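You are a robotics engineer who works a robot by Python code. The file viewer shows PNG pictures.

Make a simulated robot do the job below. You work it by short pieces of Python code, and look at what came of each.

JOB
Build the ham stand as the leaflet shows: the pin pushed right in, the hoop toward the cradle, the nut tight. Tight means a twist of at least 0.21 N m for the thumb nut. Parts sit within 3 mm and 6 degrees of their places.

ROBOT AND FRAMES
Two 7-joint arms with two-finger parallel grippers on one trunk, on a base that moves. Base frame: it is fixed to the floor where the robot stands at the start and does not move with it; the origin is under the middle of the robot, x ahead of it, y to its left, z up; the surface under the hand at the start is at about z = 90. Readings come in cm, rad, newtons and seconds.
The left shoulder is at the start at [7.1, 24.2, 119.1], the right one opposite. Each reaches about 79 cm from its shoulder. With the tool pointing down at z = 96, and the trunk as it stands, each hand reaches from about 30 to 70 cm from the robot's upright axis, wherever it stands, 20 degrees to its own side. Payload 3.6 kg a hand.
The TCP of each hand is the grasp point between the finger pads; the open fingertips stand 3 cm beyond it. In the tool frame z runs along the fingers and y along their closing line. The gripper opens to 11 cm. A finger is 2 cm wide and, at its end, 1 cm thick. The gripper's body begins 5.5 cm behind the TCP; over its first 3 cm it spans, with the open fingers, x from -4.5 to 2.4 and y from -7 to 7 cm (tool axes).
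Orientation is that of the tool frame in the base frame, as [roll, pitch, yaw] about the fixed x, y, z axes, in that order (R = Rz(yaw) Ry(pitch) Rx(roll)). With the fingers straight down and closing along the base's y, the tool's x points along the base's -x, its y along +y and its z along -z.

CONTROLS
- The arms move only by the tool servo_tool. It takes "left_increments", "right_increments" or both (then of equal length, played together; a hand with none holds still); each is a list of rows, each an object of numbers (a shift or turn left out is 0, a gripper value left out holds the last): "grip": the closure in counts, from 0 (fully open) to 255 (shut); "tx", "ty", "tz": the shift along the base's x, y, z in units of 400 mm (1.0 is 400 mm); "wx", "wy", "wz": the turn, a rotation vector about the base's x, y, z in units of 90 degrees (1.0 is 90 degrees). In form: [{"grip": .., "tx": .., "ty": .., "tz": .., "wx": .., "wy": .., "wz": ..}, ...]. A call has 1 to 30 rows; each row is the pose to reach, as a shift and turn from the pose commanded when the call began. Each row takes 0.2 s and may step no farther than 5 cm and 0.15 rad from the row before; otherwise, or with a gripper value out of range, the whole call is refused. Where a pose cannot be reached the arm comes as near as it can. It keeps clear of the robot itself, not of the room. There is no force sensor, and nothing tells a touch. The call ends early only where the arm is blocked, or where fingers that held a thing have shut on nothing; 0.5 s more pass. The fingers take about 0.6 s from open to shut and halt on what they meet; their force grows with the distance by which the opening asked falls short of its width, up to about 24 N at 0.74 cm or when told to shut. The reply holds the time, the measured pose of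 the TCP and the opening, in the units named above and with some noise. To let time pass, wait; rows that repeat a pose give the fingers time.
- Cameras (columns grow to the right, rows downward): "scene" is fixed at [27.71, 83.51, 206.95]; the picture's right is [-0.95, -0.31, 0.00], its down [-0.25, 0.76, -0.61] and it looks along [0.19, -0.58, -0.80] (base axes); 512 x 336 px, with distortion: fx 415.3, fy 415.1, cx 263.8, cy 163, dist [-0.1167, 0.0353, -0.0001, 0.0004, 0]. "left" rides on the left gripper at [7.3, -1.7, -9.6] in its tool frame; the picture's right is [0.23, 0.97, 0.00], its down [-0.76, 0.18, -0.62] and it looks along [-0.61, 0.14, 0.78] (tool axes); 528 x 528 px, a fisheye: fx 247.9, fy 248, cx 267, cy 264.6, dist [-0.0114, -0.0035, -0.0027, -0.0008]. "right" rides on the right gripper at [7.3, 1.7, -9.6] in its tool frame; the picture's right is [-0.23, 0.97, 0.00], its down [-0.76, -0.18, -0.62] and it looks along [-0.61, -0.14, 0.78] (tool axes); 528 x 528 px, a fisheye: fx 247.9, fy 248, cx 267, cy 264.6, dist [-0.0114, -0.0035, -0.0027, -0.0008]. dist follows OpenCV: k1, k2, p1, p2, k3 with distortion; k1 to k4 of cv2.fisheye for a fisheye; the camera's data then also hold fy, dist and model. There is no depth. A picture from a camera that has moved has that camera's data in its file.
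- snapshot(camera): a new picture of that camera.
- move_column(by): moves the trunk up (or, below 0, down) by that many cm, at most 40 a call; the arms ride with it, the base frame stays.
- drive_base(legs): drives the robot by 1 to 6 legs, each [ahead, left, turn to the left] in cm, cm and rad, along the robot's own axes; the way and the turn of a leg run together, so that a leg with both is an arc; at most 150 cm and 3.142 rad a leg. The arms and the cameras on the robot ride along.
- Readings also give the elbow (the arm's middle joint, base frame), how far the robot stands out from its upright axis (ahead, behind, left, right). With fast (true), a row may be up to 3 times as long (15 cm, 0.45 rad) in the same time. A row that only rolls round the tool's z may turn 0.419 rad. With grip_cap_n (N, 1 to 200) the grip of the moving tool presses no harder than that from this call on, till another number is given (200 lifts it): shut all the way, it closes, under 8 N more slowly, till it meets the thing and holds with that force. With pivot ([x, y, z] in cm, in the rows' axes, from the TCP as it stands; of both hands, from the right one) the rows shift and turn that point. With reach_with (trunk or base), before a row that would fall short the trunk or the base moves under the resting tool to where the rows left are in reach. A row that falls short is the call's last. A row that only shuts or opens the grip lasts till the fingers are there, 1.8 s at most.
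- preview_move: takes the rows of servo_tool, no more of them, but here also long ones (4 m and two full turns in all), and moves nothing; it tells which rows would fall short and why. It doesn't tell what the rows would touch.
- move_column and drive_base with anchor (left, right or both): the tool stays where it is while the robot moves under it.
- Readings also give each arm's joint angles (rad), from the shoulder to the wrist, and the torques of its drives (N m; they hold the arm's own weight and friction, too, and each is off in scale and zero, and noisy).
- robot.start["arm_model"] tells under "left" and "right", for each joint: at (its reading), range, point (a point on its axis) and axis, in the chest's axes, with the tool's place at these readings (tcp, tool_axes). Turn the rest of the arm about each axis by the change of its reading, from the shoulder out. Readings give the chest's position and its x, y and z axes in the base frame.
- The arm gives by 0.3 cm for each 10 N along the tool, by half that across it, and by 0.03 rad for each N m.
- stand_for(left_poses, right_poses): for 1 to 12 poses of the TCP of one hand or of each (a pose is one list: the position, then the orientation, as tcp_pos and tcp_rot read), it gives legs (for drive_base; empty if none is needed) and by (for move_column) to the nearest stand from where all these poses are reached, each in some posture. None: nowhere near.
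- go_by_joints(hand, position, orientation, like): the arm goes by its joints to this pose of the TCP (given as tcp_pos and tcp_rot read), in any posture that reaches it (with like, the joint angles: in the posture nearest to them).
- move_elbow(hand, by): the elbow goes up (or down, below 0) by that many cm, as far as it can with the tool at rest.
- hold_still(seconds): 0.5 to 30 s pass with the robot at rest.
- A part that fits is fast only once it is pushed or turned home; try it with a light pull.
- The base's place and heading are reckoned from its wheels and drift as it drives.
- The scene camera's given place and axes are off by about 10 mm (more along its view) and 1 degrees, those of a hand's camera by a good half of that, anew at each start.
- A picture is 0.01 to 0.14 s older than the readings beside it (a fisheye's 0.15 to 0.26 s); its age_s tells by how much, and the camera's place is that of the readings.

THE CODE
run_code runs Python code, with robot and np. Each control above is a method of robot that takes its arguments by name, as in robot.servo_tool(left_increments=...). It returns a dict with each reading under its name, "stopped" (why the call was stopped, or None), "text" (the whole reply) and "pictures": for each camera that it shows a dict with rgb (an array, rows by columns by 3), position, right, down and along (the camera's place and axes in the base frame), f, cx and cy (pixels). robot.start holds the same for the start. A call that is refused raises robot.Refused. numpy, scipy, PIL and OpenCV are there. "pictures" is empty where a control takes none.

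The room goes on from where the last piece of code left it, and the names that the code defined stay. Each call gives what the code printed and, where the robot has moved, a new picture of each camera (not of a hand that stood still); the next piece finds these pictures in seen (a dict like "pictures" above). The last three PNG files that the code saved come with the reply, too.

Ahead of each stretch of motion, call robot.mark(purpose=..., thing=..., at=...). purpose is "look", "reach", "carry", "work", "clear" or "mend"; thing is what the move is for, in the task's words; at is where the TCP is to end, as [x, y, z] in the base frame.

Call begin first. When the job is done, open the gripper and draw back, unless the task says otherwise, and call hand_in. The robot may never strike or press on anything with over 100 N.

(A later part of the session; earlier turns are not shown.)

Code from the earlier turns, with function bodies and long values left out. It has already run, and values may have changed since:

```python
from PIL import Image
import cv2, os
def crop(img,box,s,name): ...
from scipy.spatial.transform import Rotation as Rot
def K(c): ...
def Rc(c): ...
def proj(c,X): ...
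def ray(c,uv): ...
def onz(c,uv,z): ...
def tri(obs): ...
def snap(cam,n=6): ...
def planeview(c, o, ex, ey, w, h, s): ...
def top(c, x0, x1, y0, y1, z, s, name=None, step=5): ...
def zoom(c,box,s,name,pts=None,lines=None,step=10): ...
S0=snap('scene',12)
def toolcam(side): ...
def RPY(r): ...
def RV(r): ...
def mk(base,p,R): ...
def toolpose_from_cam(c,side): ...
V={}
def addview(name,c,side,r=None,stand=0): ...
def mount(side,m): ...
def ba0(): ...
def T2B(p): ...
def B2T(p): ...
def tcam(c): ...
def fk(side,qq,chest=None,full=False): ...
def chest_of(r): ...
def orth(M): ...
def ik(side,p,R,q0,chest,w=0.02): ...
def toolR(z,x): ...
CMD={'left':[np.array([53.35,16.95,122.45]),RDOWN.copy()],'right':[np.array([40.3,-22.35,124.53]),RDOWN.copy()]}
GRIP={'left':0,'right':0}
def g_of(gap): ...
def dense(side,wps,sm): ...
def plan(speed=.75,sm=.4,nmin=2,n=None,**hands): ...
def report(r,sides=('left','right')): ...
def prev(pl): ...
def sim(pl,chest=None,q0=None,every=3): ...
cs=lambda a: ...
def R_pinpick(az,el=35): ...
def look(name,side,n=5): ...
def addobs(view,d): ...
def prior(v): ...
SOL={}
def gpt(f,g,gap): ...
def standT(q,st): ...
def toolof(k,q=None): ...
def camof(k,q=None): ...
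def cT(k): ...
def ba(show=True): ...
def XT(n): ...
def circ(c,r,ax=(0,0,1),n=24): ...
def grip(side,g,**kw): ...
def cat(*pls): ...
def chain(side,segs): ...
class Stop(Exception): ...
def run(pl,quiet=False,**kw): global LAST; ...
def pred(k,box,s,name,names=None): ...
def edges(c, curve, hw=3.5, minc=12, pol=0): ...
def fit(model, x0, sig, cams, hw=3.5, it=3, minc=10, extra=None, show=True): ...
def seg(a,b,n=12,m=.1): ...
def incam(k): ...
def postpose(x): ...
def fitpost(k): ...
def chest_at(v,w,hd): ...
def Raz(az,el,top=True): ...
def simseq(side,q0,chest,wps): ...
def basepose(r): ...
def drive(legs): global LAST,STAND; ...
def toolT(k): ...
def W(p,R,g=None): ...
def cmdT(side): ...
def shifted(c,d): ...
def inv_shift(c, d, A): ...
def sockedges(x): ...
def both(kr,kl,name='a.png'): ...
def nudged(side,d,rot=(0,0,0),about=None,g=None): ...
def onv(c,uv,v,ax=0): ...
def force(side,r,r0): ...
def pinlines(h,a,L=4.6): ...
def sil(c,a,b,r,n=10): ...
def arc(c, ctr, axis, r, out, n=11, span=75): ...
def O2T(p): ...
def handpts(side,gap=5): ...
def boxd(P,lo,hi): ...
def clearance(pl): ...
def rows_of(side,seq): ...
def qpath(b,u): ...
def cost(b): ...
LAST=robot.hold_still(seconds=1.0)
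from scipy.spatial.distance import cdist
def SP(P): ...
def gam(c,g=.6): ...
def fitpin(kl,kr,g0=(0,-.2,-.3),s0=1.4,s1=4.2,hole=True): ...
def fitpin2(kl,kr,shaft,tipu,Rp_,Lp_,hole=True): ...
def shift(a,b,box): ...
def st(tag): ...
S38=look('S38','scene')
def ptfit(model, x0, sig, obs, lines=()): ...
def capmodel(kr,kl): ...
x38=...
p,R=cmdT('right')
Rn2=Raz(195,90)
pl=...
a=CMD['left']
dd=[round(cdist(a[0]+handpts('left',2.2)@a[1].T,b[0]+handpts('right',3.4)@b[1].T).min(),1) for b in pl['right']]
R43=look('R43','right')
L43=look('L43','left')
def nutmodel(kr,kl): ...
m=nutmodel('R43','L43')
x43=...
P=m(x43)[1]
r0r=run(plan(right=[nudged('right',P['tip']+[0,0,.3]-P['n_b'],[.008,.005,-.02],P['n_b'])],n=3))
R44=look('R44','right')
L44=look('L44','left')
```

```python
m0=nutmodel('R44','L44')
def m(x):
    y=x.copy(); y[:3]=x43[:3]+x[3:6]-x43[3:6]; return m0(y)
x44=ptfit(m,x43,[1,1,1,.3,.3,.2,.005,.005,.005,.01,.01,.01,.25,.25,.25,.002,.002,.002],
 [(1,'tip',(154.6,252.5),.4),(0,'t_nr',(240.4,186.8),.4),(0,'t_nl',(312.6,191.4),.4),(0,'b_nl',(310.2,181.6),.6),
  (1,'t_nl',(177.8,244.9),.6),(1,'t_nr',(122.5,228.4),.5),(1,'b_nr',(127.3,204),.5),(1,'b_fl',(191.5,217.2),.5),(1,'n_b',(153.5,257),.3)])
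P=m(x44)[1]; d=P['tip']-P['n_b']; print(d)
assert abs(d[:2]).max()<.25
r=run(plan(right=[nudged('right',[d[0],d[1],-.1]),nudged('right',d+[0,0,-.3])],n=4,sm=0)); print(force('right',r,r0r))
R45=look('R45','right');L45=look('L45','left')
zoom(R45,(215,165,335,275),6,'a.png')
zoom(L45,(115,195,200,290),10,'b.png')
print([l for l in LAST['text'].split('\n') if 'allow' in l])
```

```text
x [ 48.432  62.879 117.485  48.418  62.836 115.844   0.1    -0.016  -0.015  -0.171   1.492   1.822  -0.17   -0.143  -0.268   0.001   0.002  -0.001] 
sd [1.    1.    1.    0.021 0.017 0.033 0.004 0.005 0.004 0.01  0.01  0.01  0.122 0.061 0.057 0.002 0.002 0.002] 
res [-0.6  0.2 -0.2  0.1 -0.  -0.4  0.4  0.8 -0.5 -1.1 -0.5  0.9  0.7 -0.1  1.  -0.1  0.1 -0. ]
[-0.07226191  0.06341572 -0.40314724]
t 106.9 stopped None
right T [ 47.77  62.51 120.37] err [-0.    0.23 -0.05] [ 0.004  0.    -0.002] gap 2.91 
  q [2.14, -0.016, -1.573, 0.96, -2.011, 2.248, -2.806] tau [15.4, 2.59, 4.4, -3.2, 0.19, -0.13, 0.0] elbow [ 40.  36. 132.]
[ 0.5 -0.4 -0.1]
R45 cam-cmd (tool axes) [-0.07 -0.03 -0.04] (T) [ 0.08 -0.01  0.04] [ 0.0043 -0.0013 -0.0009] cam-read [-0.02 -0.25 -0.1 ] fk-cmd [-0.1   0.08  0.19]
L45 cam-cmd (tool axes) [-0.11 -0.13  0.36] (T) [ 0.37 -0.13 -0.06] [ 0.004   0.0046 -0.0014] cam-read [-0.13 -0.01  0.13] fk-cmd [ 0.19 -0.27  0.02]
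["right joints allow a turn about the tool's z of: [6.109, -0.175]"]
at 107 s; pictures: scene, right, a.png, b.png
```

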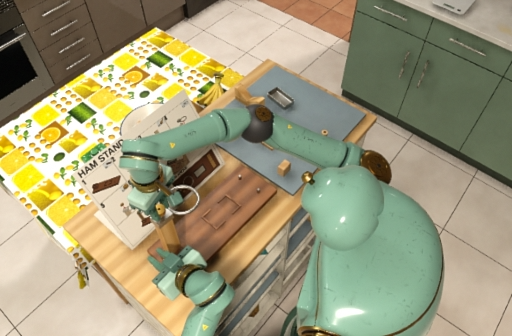

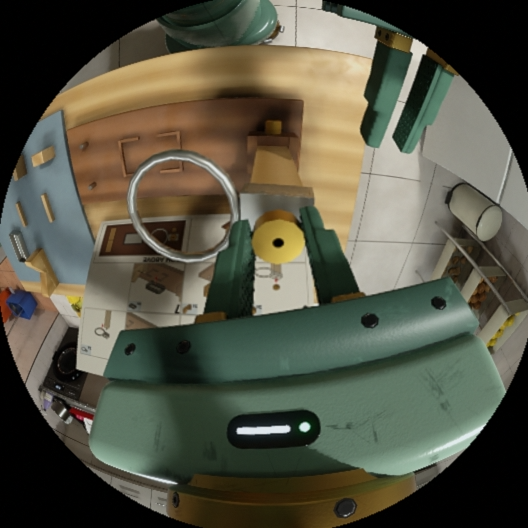

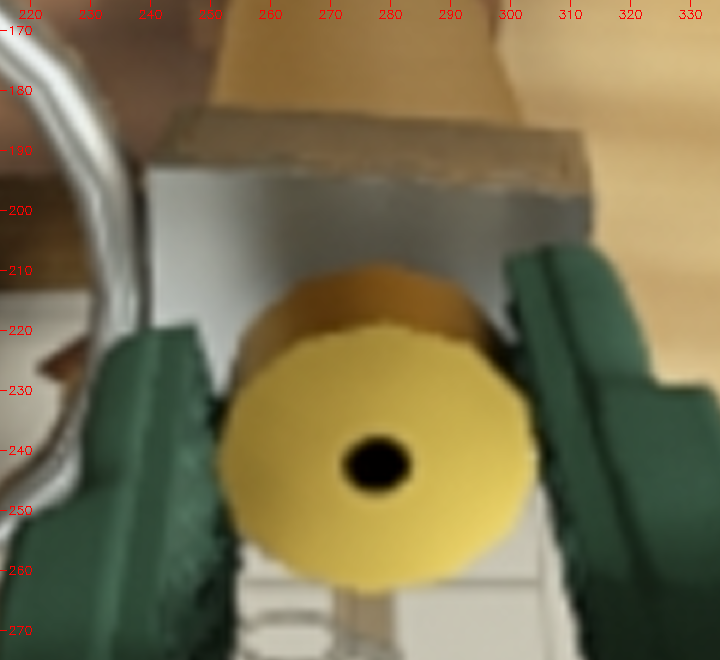

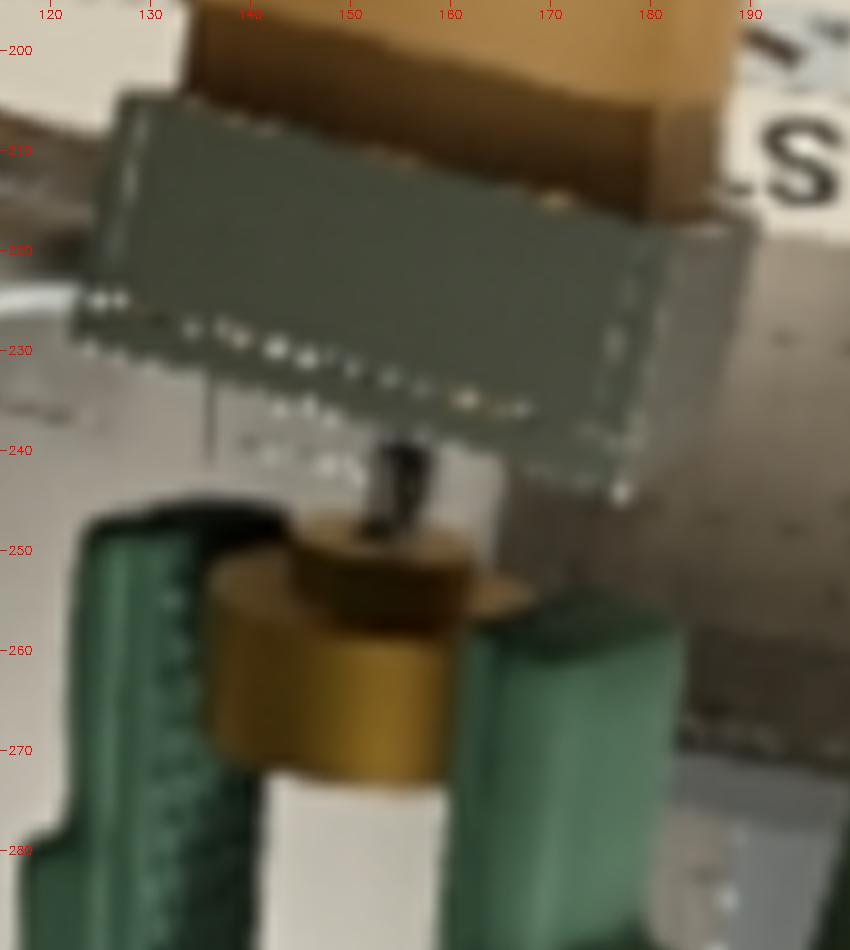

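```python
robot.mark(purpose='work',thing='thumb nut',at=nudged('right',[0,.25,-1.4])[0].round(1).tolist())
for i in range(3):
    r=run(plan(right=[nudged('right',[0,.1,-.4],[-.002,0,0])],n=2)); f=force('right',r,r0r); print(f)
    if f[2]>3: break
R46=look('R46','right');L46=look('L46','left')
zoom(R46,(215,165,335,275),6,'a.png')
zoom(L46,(115,195,200,290),10,'b.png')
```

```text
t 107.8 stopped None
right T [ 47.81  62.58 120.22] err [0.04 0.2  0.2 ] [ 0.004 -0.    -0.004] gap 2.91 
  q [2.133, -0.016, -1.573, 0.965, -2.012, 2.241, -2.798] tau [16.12, 2.38, 4.66, -2.95, 0.14, -0.23, 0.07] elbow [ 40.  36. 132.]
[ 0.5 -1.3 -1. ]
t 108.6 stopped None
right T [ 47.77  62.54 119.65] err [-0.    0.06  0.03] [ 0.008  0.    -0.004] gap 2.91 
  q [2.124, -0.012, -1.571, 0.974, -2.014, 2.232, -2.789] tau [15.41, 2.67, 4.38, -2.88, 0.15, -0.15, -0.03] elbow [ 40.  35. 132.]
[ 0.5 -0.4  0.2]
t 109.4 stopped None
right T [ 47.87  62.71 119.46] err [0.1  0.13 0.24] [ 0.003 -0.006 -0.002] gap 2.91 
  q [2.122, -0.021, -1.578, 0.969, -2.016, 2.231, -2.789] tau [14.11, 1.3, 3.24, -2.82, 0.19, -0.09, -0.03] elbow [ 40.  36. 131.]
[ 0.7 -0.6  4.1]
R46 cam-cmd (tool axes) [-0.13 -0.   -0.31] (T) [0.12 0.02 0.31] [ 0.0009 -0.0062 -0.0021] cam-read [-0.   -0.11 -0.07] fk-cmd [-0.1   0.02  0.34]
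L46 cam-cmd (tool axes) [-0.1  -0.14  0.35] (T) [ 0.36 -0.14 -0.06] [ 0.004   0.0045 -0.0014] cam-read [-0.13 -0.02  0.13] fk-cmd [ 0.17 -0.27  0.05]
at 109 s; pictures: scene, right, a.png, b.png
```

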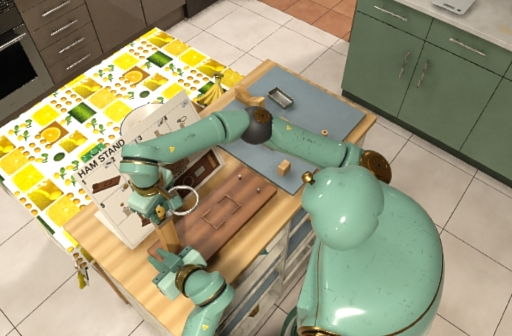

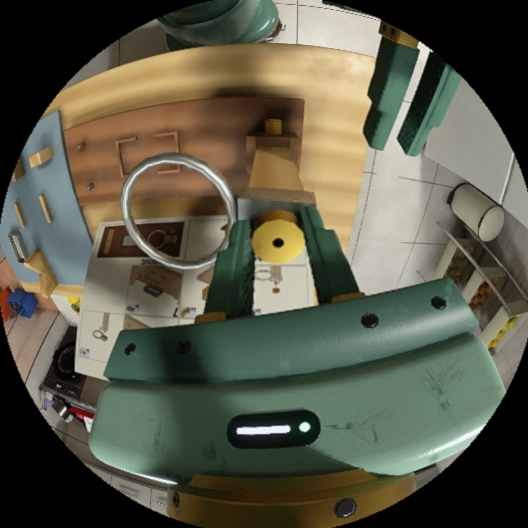

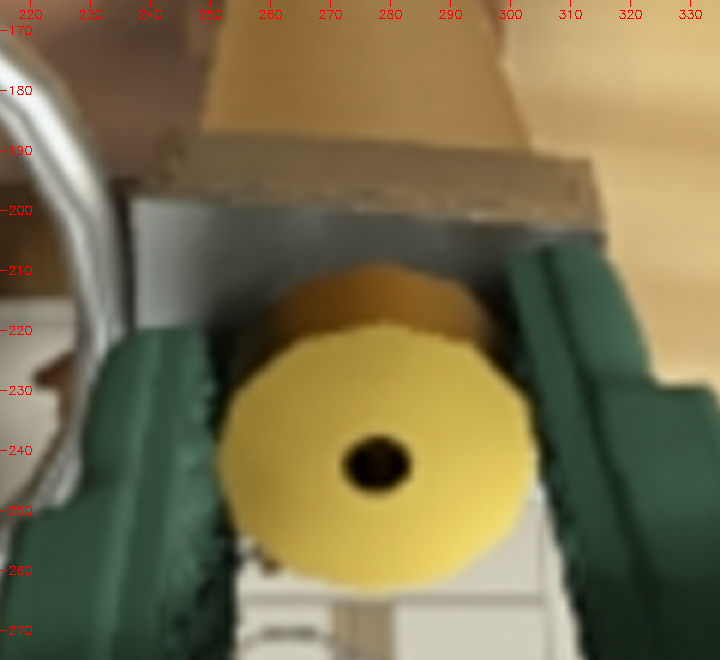

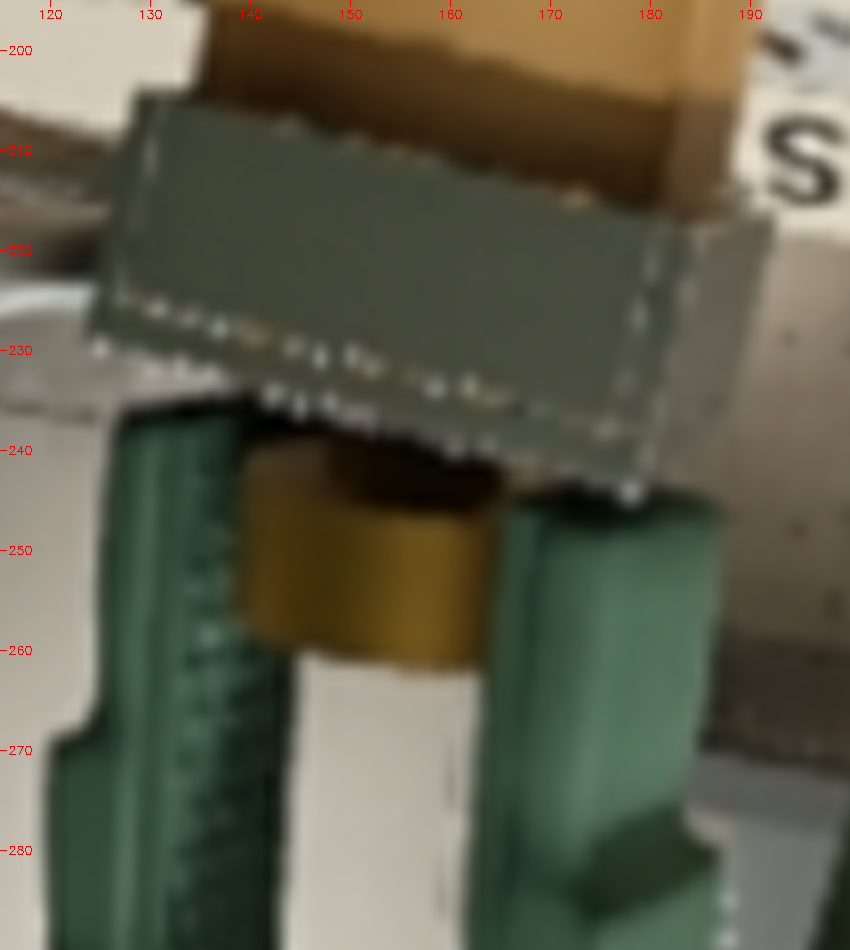

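```python
def spin(ang,dz=0,piv=0.,step=.3,g=None,ease=True):
    p,R=CMD['right']; n=max(1,int(np.ceil(abs(ang)/step))); v=np.ones(n)
    if ease and n>=3: v=np.r_[.5,np.ones(n-1),.5]
    u=np.cumsum(v)/v.sum(); c=np.array([piv,0,0]); out=[]
    for k in u:
        Q=R@RV([0,0,ang*k]); out.append((p+R@c-Q@c+R[:,2]*dz*k,Q,GRIP['right'] if g is None else g))
    return {'right':out}
def brief(r):
    e=Rot.from_matrix(CMD['right'][1].T@RPY(r['right_tcp_rot'])).as_rotvec()
    print('t',r['t'],'z',r['right_tcp_pos'][2],'cmd z',CMD['right'][0][2].round(2),'gap',r['right_finger_gap'],'q7',r['right_joint angles'][6],'tau7',r['right_joint torques'][6],'roll err',e[2].round(4),'F',force('right',r,r0r))
ims=[L46]
for i in range(2):
    try: r=run(spin(2.8,.04,-.17,.3),quiet=True)
    except robot.Refused as e:
        print(e); r=run(spin(2.8,.04,-.17,.148),quiet=True)
    brief(r); look('R47%d'%i,'right',3); ims.append(look('L47%d'%i,'left'))
    if abs(r['right_joint torques'][6])>.3: break
Image.fromarray(np.hstack([zoom(c,(115,195,200,290),6,None) for c in ims])).save('a.png')
zoom(V['R47%d'%i]['c'],(215,165,335,285),6,'b.png')
```

```text
t 111.9 z 119.44 cmd z 119.18 gap 2.91 q7 -0.124 tau7 0.01 roll err 0.0007 F [ 1.  -1.3  5.6]
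R470 cam-cmd (tool axes) [-0.08  0.08 -0.25] (T) [-0.02 -0.11  0.25] [ 0.0059  0.0036 -0.0008] cam-read [-0.07  0.24  0.01] fk-cmd [-0.07 -0.02  0.39]
L470 cam-cmd (tool axes) [-0.1  -0.13  0.32] (T) [ 0.33 -0.14 -0.05] [ 0.004   0.0045 -0.0013] cam-read [-0.13 -0.02  0.13] fk-cmd [ 0.14 -0.27 -0.04]
t 114.5 z 119.35 cmd z 119.14 gap 2.91 q7 2.705 tau7 0.06 roll err 0.0057 F [ 2.  -0.9  7. ]
R471 cam-cmd (tool axes) [-0.02 -0.1  -0.28] (T) [ 0.1  -0.05  0.28] [ 0.0084 -0.0035 -0.0047] cam-read [ 0.15 -0.15 -0.07] fk-cmd [-0.07  0.    0.38]
L471 cam-cmd (tool axes) [-0.12 -0.16  0.32] (T) [ 0.34 -0.16 -0.03] [ 0.0041  0.0042 -0.0016] cam-read [-0.13 -0.02  0.14] fk-cmd [ 0.16 -0.3   0.1 ]
at 114 s; pictures: scene, right, a.png, b.png
```

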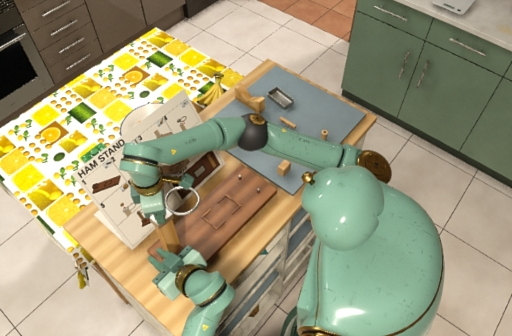

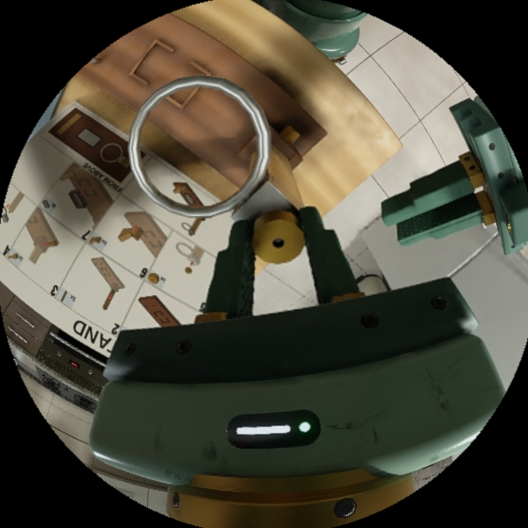

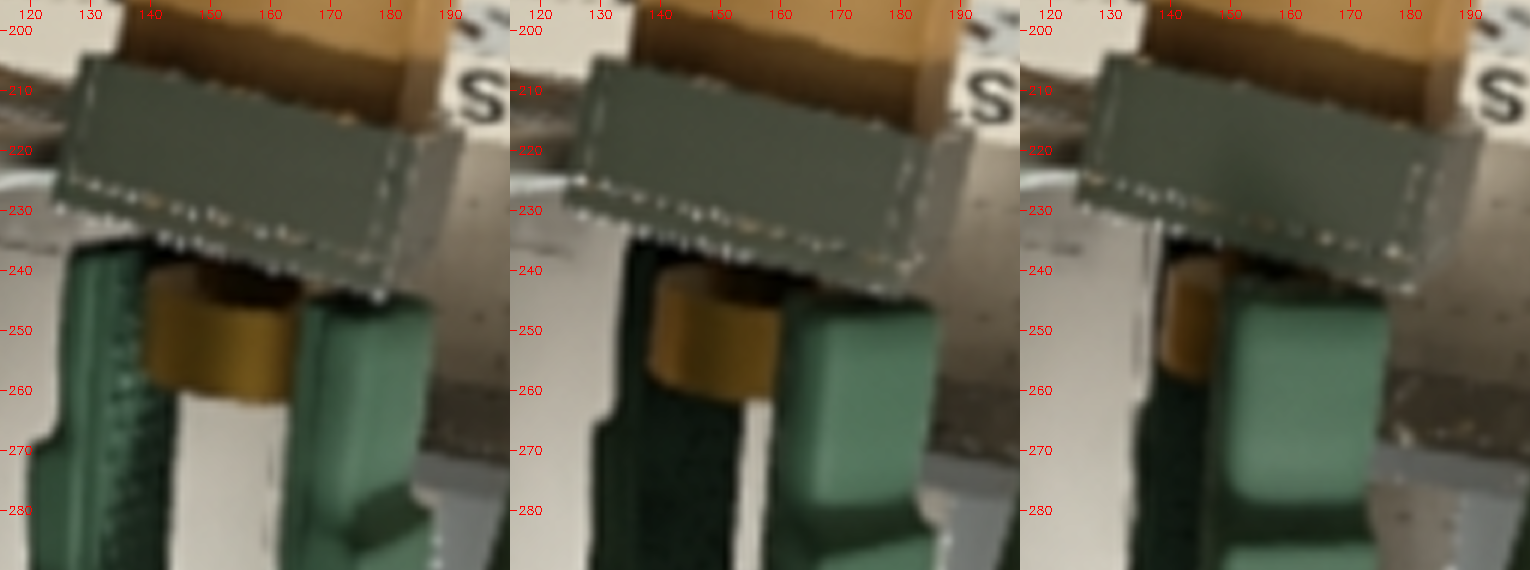

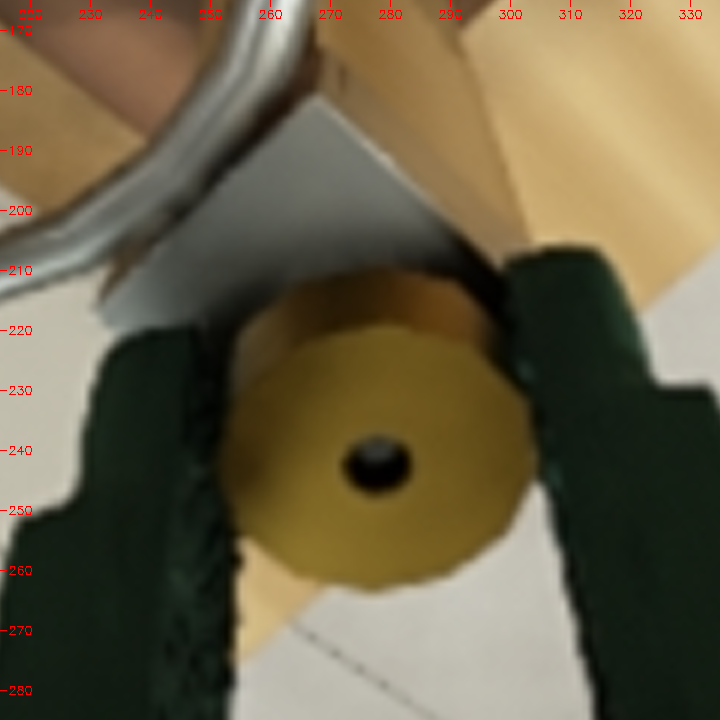

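```python
def rewind(ang,dx=0.,up=0.,cap=12):
    p,R=CMD['right']
    run({'right':[(p+R[:,0]*dx-R[:,2]*up,R,g_of(4.1))]},quiet=True) if (dx or up) else grip('right',g_of(4.1),quiet=True)
    run(spin(-ang,step=.41),quiet=True)
    r=grip('right',255,quiet=True,grip_cap_n=cap); brief(r); return r
NS=48
def shot():
    global NS; NS+=1
    import io,contextlib
    with contextlib.redirect_stdout(io.StringIO()): a=look('R%d'%NS,'right',3); b=look('L%d'%NS,'left',4)
    return a,b
def sheet(S,s=4.5):
    Image.fromarray(np.vstack([np.hstack([zoom(b,(115,195,200,280),s,None) for a,b in S]),np.hstack([zoom(gam(a,.75),(235,185,320,275),s,None) for a,b in S])])).save('a.png')
grip('right',g_of(4.1),quiet=True)
pl=spin(-5.236,-.25,step=.4); p,R=CMD['right']; n=len(pl['right'])
pl={'right':[(q_+R[:,0]*-.17*min(1,(i+1)/4),Q,g) for i,(q_,Q,g) in enumerate(pl['right'])]}
run(pl,quiet=True); r=grip('right',255,quiet=True,grip_cap_n=12); brief(r); S=[shot()]
for i in range(2):
    r=run(spin(2.7,.06,step=.4),quiet=True); brief(r); S.append(shot())
    if abs(r['right_joint torques'][6])>.2: break
sheet(S,5.5)
```

```text
t 119.8 z 119.39 cmd z 119.39 gap 2.89 q7 -2.381 tau7 0.03 roll err 0.0047 F [-0.7  0.2  0.6]
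t 122.1 z 119.39 cmd z 119.33 gap 2.88 q7 0.271 tau7 0.02 roll err 0.0027 F [-0.1 -0.7  2.4]
t 124.1 z 119.23 cmd z 119.27 gap 2.88 q7 2.861 tau7 -0.06 roll err 0.0047 F [ 1.2 -2.1  2.4]
at 124 s; pictures: scene, right, a.png
```

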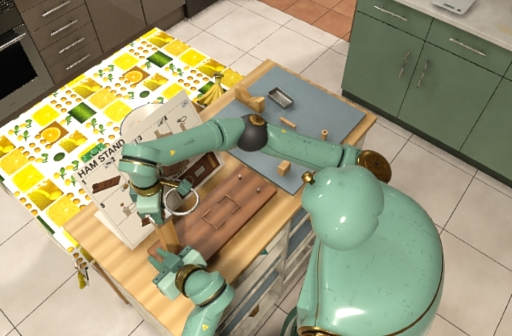

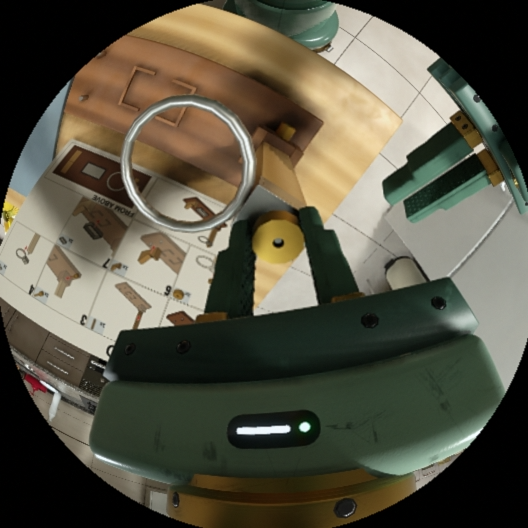

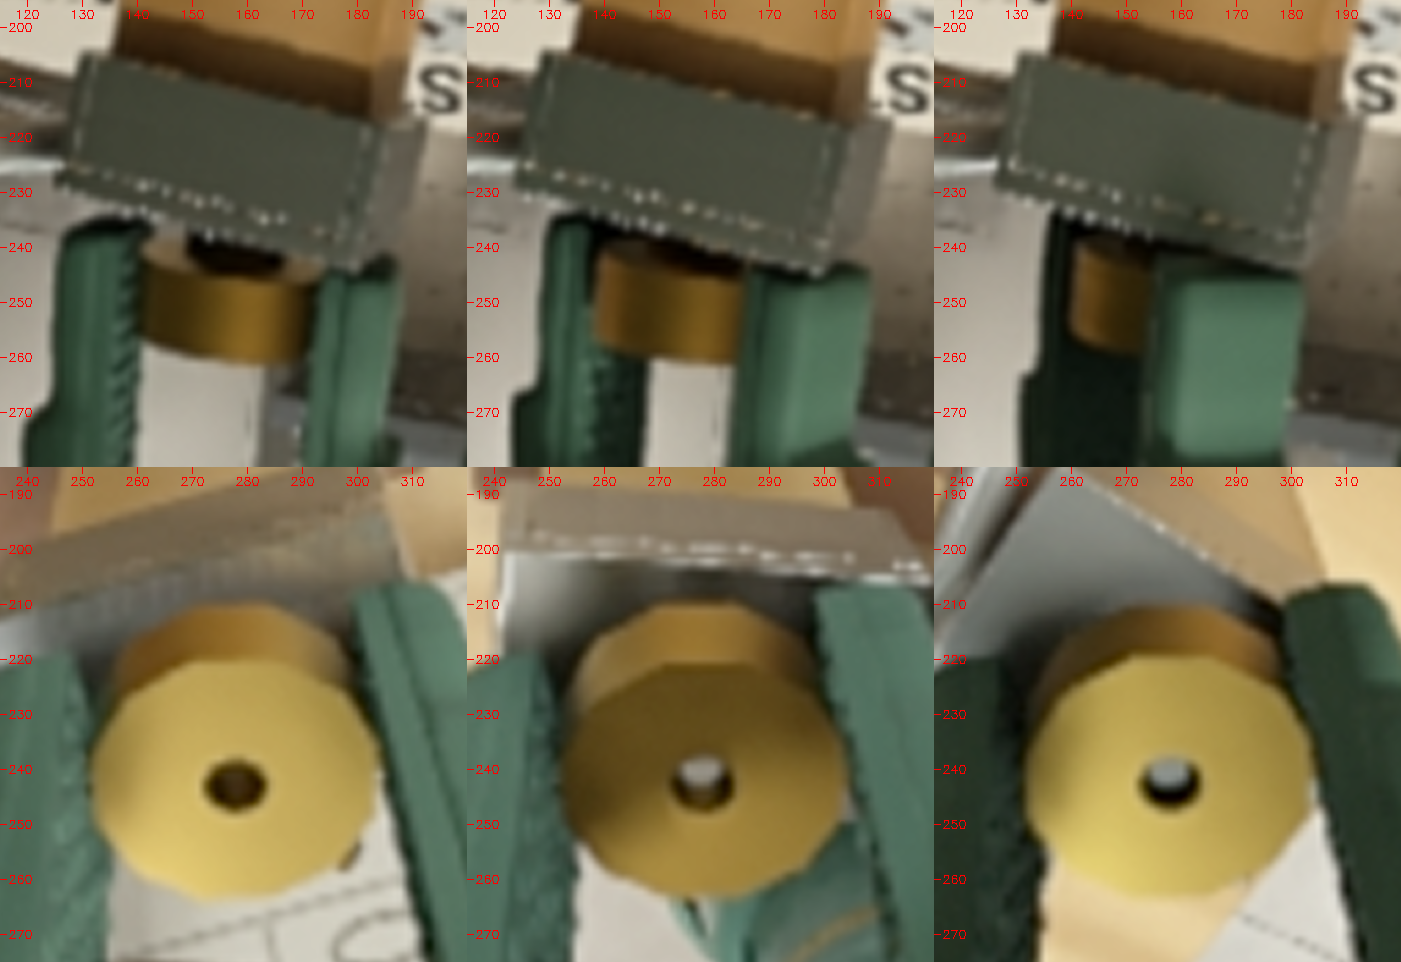

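```python
r=rewind(5.76); S=[shot()]
for i in range(2):
    r=run(spin(2.88,.06,step=.4),quiet=True); brief(r); S.append(shot())
    if abs(r['right_joint torques'][6])>.2: break
sheet(S,5.5)
```

```text
t 130.2 z 119.27 cmd z 119.27 gap 2.79 q7 -2.74 tau7 -0.04 roll err 0.0057 F [-0.4  1.1  0.8]
t 132.4 z 119.22 cmd z 119.21 gap 2.75 q7 0.106 tau7 0.03 roll err 0.0037 F [-0.4  0.5  1.4]
t 134.5 z 119.19 cmd z 119.15 gap 2.78 q7 2.878 tau7 0.04 roll err 0.0087 F [ 2.1 -1.6  2.3]
at 134 s; pictures: scene, a.png
```

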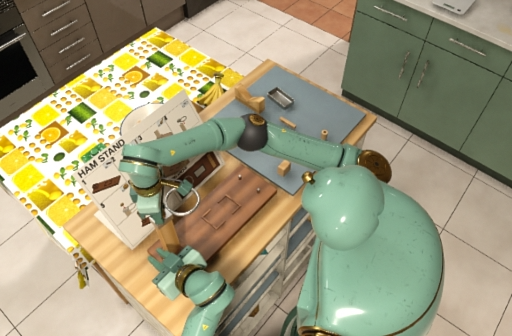

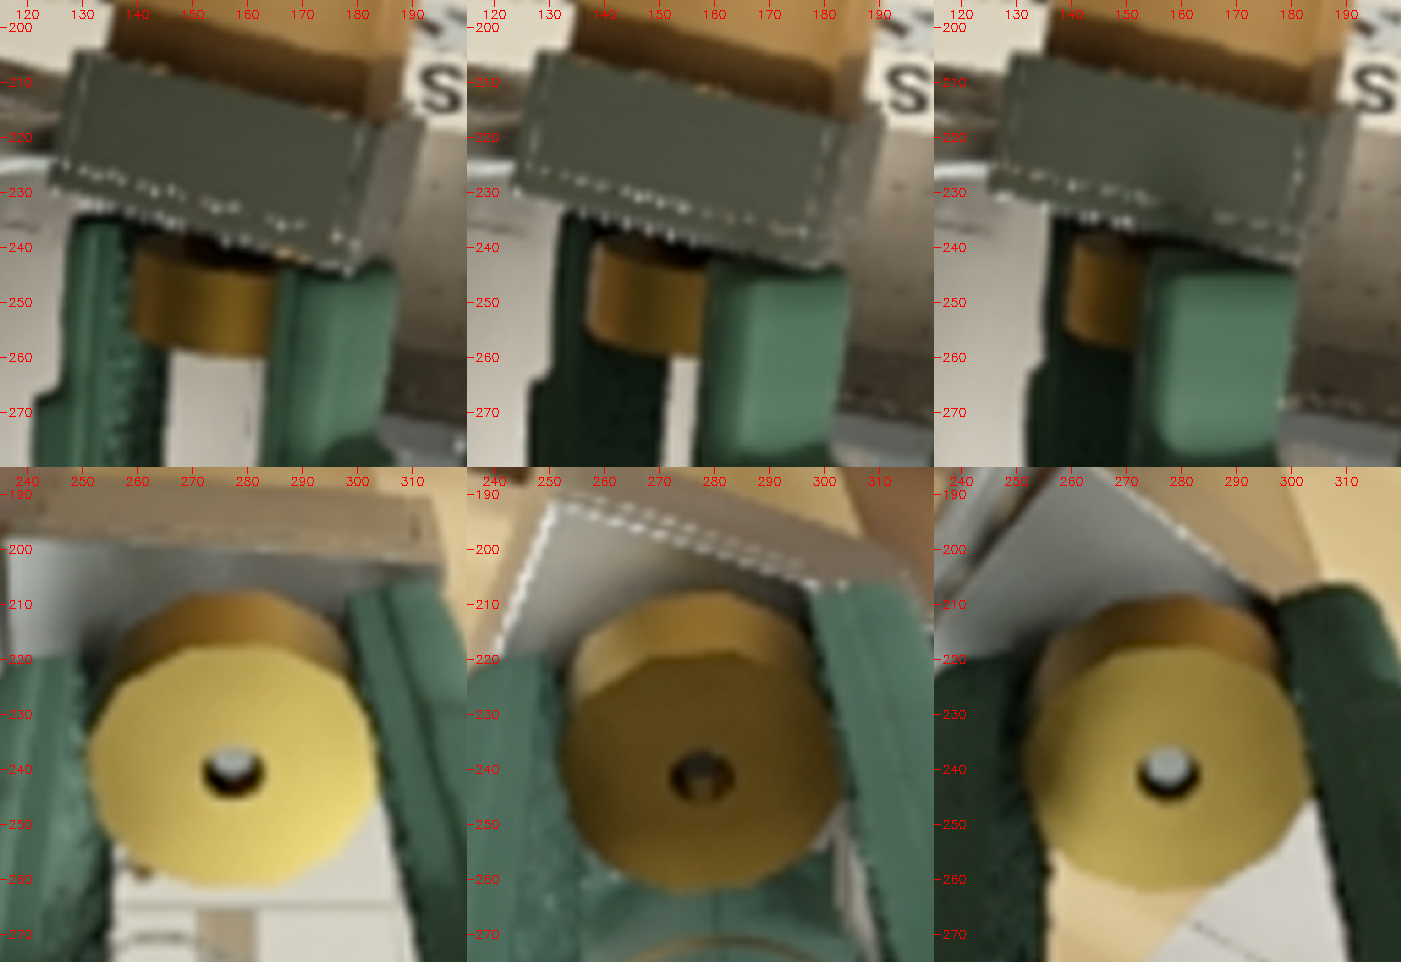

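```python
r=rewind(5.76); S=[shot()]
for a_ in(2.88,1.44,1.44):
    r=run(spin(a_,.02*a_,step=.4),quiet=True); brief(r); S.append(shot())
    if abs(r['right_joint torques'][6])>.17: break
sheet(S,4.5)
```

```text
t 140.1 z 119.21 cmd z 119.15 gap 2.88 q7 -2.744 tau7 0.02 roll err 0.0047 F [-0.6  0.4  0.9]
t 142.4 z 119.08 cmd z 119.09 gap 2.91 q7 0.113 tau7 0.02 roll err 0.0017 F [-0.1 -0.6  1. ]
t 143.8 z 119.04 cmd z 119.06 gap 2.9 q7 1.515 tau7 -0.02 roll err 0.0017 F [1.9 0.4 2. ]
t 145.1 z 119.05 cmd z 119.04 gap 2.89 q7 2.904 tau7 0.05 roll err 0.0027 F [ 1.4 -1.9  1.7]
at 145 s; pictures: scene, a.png
```

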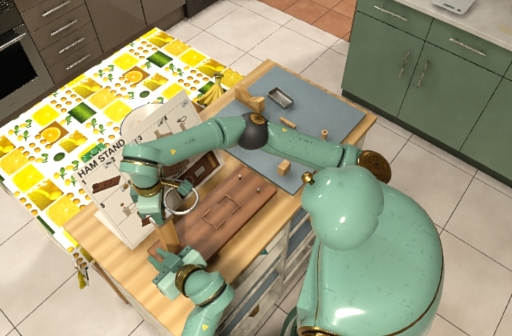

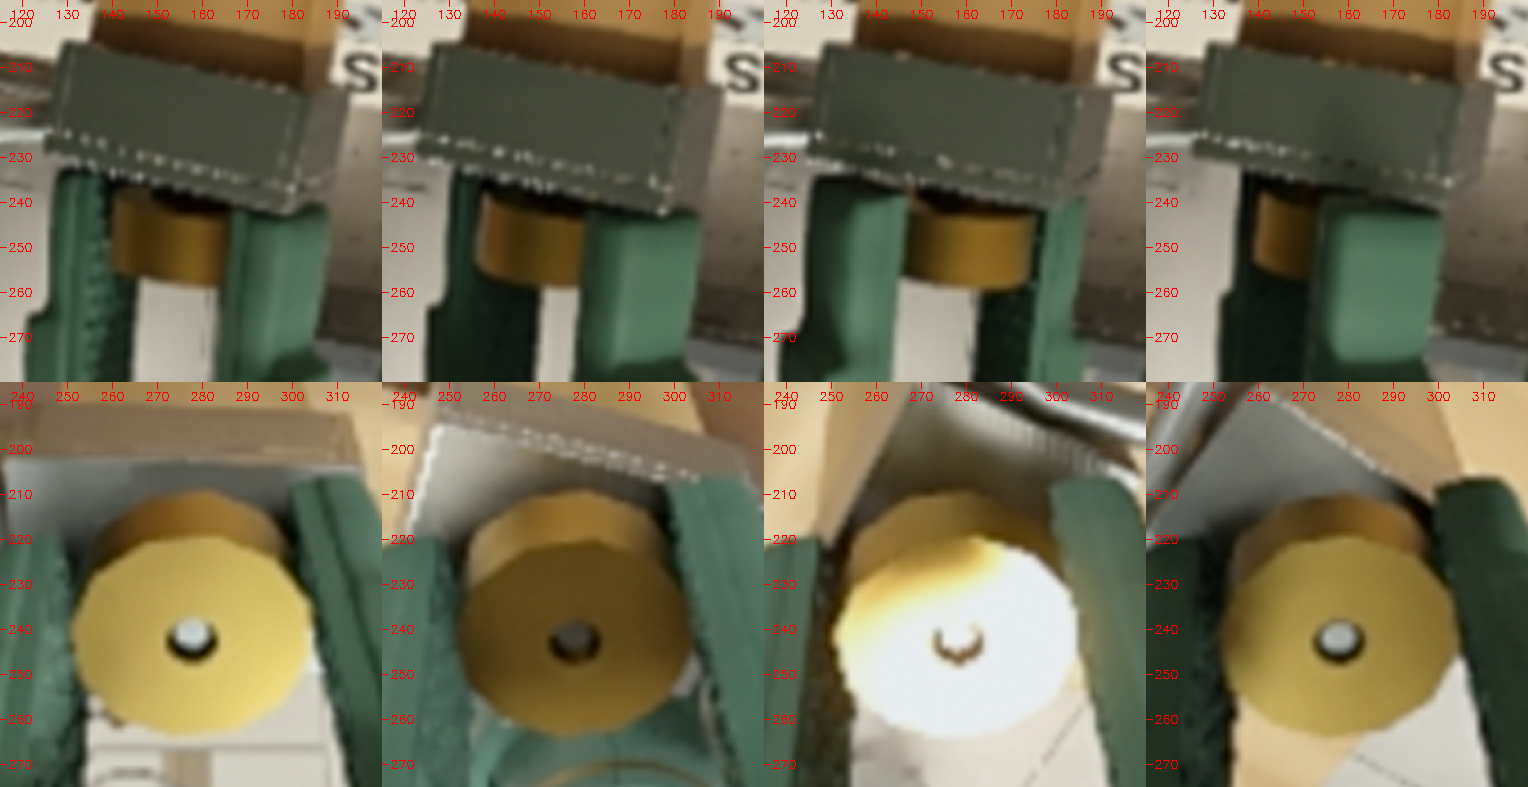

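```python
r=rewind(5.76); S=[shot()]
for a_ in(1.44,1.44,1.44,1.44):
    r=run(spin(a_,.013*a_,step=.4),quiet=True); brief(r); S.append(shot())
    if abs(r['right_joint torques'][6])>.15: break
sheet(S,3.8)
```

```text
t 150.3 z 119.07 cmd z 119.04 gap 2.93 q7 -2.74 tau7 -0.03 roll err -0.0003 F [-0.5  0.8 -1.5]
t 151.7 z 119.06 cmd z 119.02 gap 2.93 q7 -1.304 tau7 -0.03 roll err -0.0003 F [ 0.1  0.8 -0.9]
t 153.0 z 119.01 cmd z 119.0 gap 2.93 q7 0.119 tau7 0.02 roll err -0.0003 F [-0.  -0.1 -0.9]
t 154.3 z 119.16 cmd z 118.98 gap 2.96 q7 1.52 tau7 0.08 roll err -0.0023 F [1.5 0.7 1.5]
t 155.7 z 118.92 cmd z 118.96 gap 2.93 q7 2.896 tau7 0.22 roll err -0.0023 F [ 1.6 -1.2 -0.5]
at 156 s; pictures: scene, a.png
```

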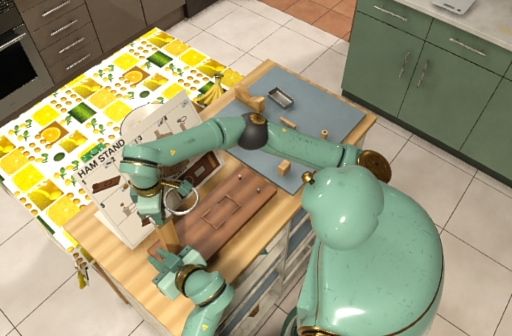

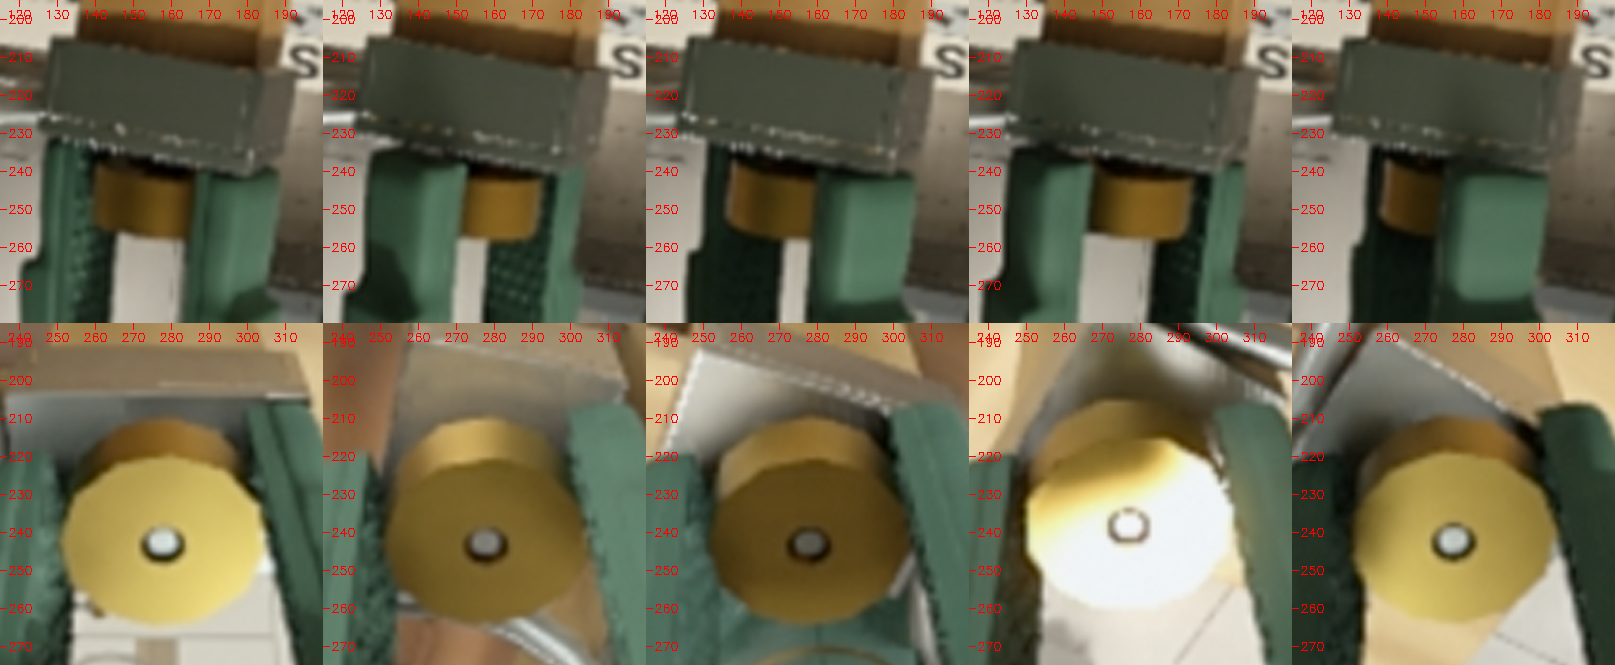

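```python
def nutang(c):
    c=mk(c,*mount('right',SOL['right']))
    g=cv2.cvtColor(c['rgb'],cv2.COLOR_RGB2GRAY)
    return np.vstack([top(gam(c,.75),-2,2,-2,2,1.5,70,None,1)])
r=rewind(1.57,cap=200); S=[shot()]
for i in range(6):
    r=run(spin(.13,0,step=.07,ease=False),quiet=True); brief(r); S.append(shot())
    if abs(r['right_joint torques'][6])>.33: break
sheet(S[-4:],4.5)
Image.fromarray(np.hstack([nutang(a) for a,b in S])).save('b.png')
```

```text
t 163.0 z 118.88 cmd z 118.96 gap 4.3 q7 1.407 tau7 -0.09 roll err -0.0003 F [4.7 1.7 1.5]
t 168.5 z 119.0 cmd z 118.96 gap 2.91 q7 1.518 tau7 0.08 roll err -0.0033 F [2.2 0.1 1.9]
t 169.5 z 119.03 cmd z 118.96 gap 2.84 q7 1.655 tau7 0.1 roll err -0.0003 F [1.8 0.8 2. ]
t 170.2 z 119.02 cmd z 118.96 gap 2.77 q7 1.784 tau7 0.03 roll err 0.0037 F [ 1.6 -0.5  2.5]
t 171.0 z 118.98 cmd z 118.96 gap 2.72 q7 1.894 tau7 0.35 roll err -0.0043 F [3.2 1.8 2.4]
at 171 s; pictures: scene, right, a.png, b.png
```

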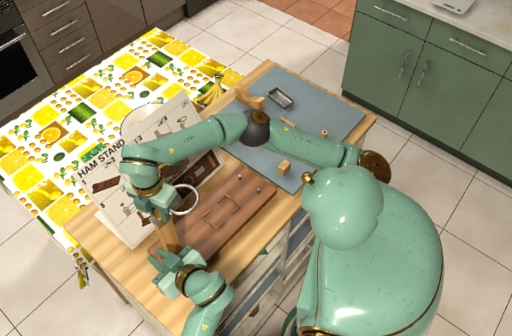

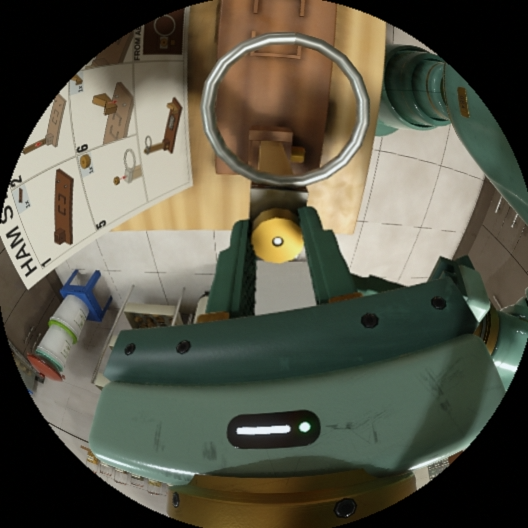

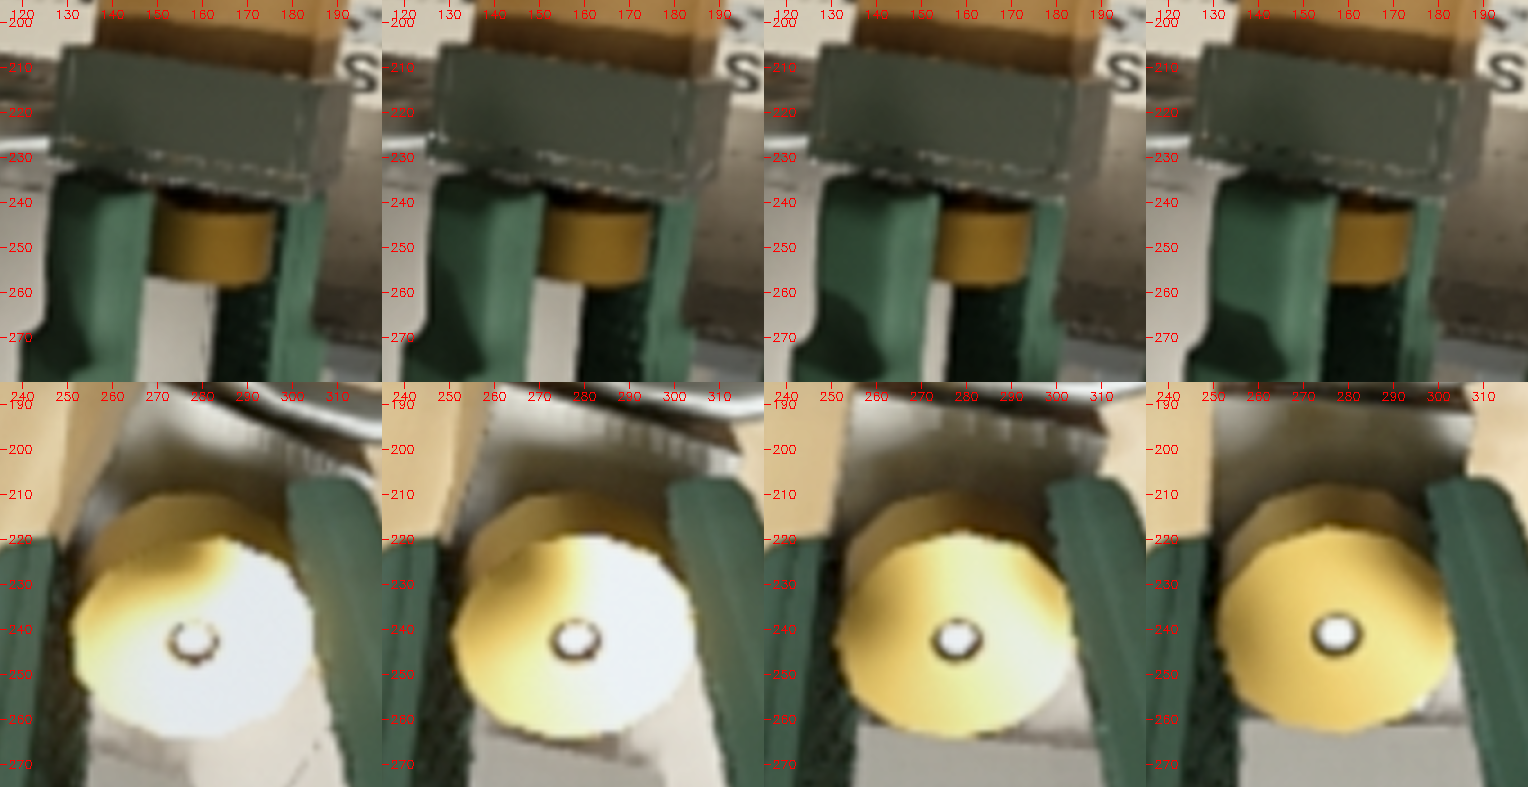

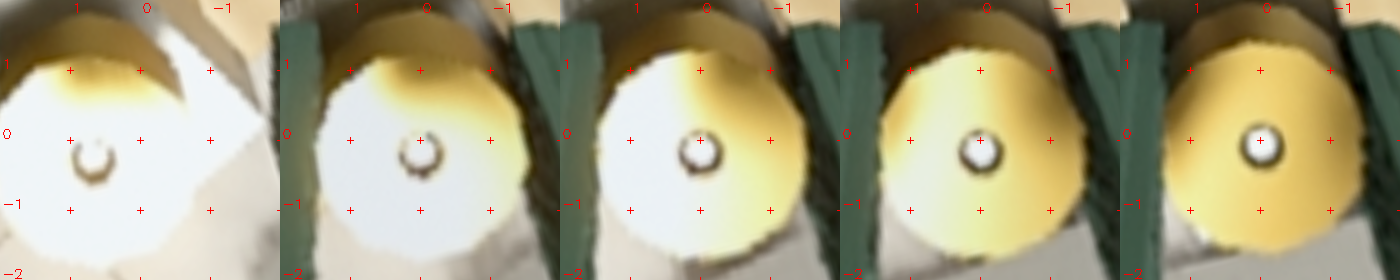

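```python
S=[S[-1]]
r=run(spin(.05,0,step=.05,ease=False),quiet=True); brief(r); S.append(shot())
for i in range(2):
    LAST=robot.hold_still(seconds=.5); brief(LAST)
S.append(shot())
sheet(S,5.5)
Sx=look('S60','scene'); Image.fromarray(np.hstack([zoom(c,(140,150,290,295),5,None) for c in(S0,S38,Sx)])).save('b.png')
```

```text
t 171.5 z 118.98 cmd z 118.96 gap 2.73 q7 1.943 tau7 0.38 roll err -0.0133 F [3.3 2.6 2.9]
t 172.0 z 119.01 cmd z 118.96 gap 2.73 q7 1.946 tau7 0.33 roll err -0.0113 F [3.1 2.  2.5]
t 172.5 z 119.01 cmd z 118.96 gap 2.73 q7 1.948 tau7 0.29 roll err -0.0083 F [3.  1.7 2.6]
at 173 s; pictures: scene, a.png
```

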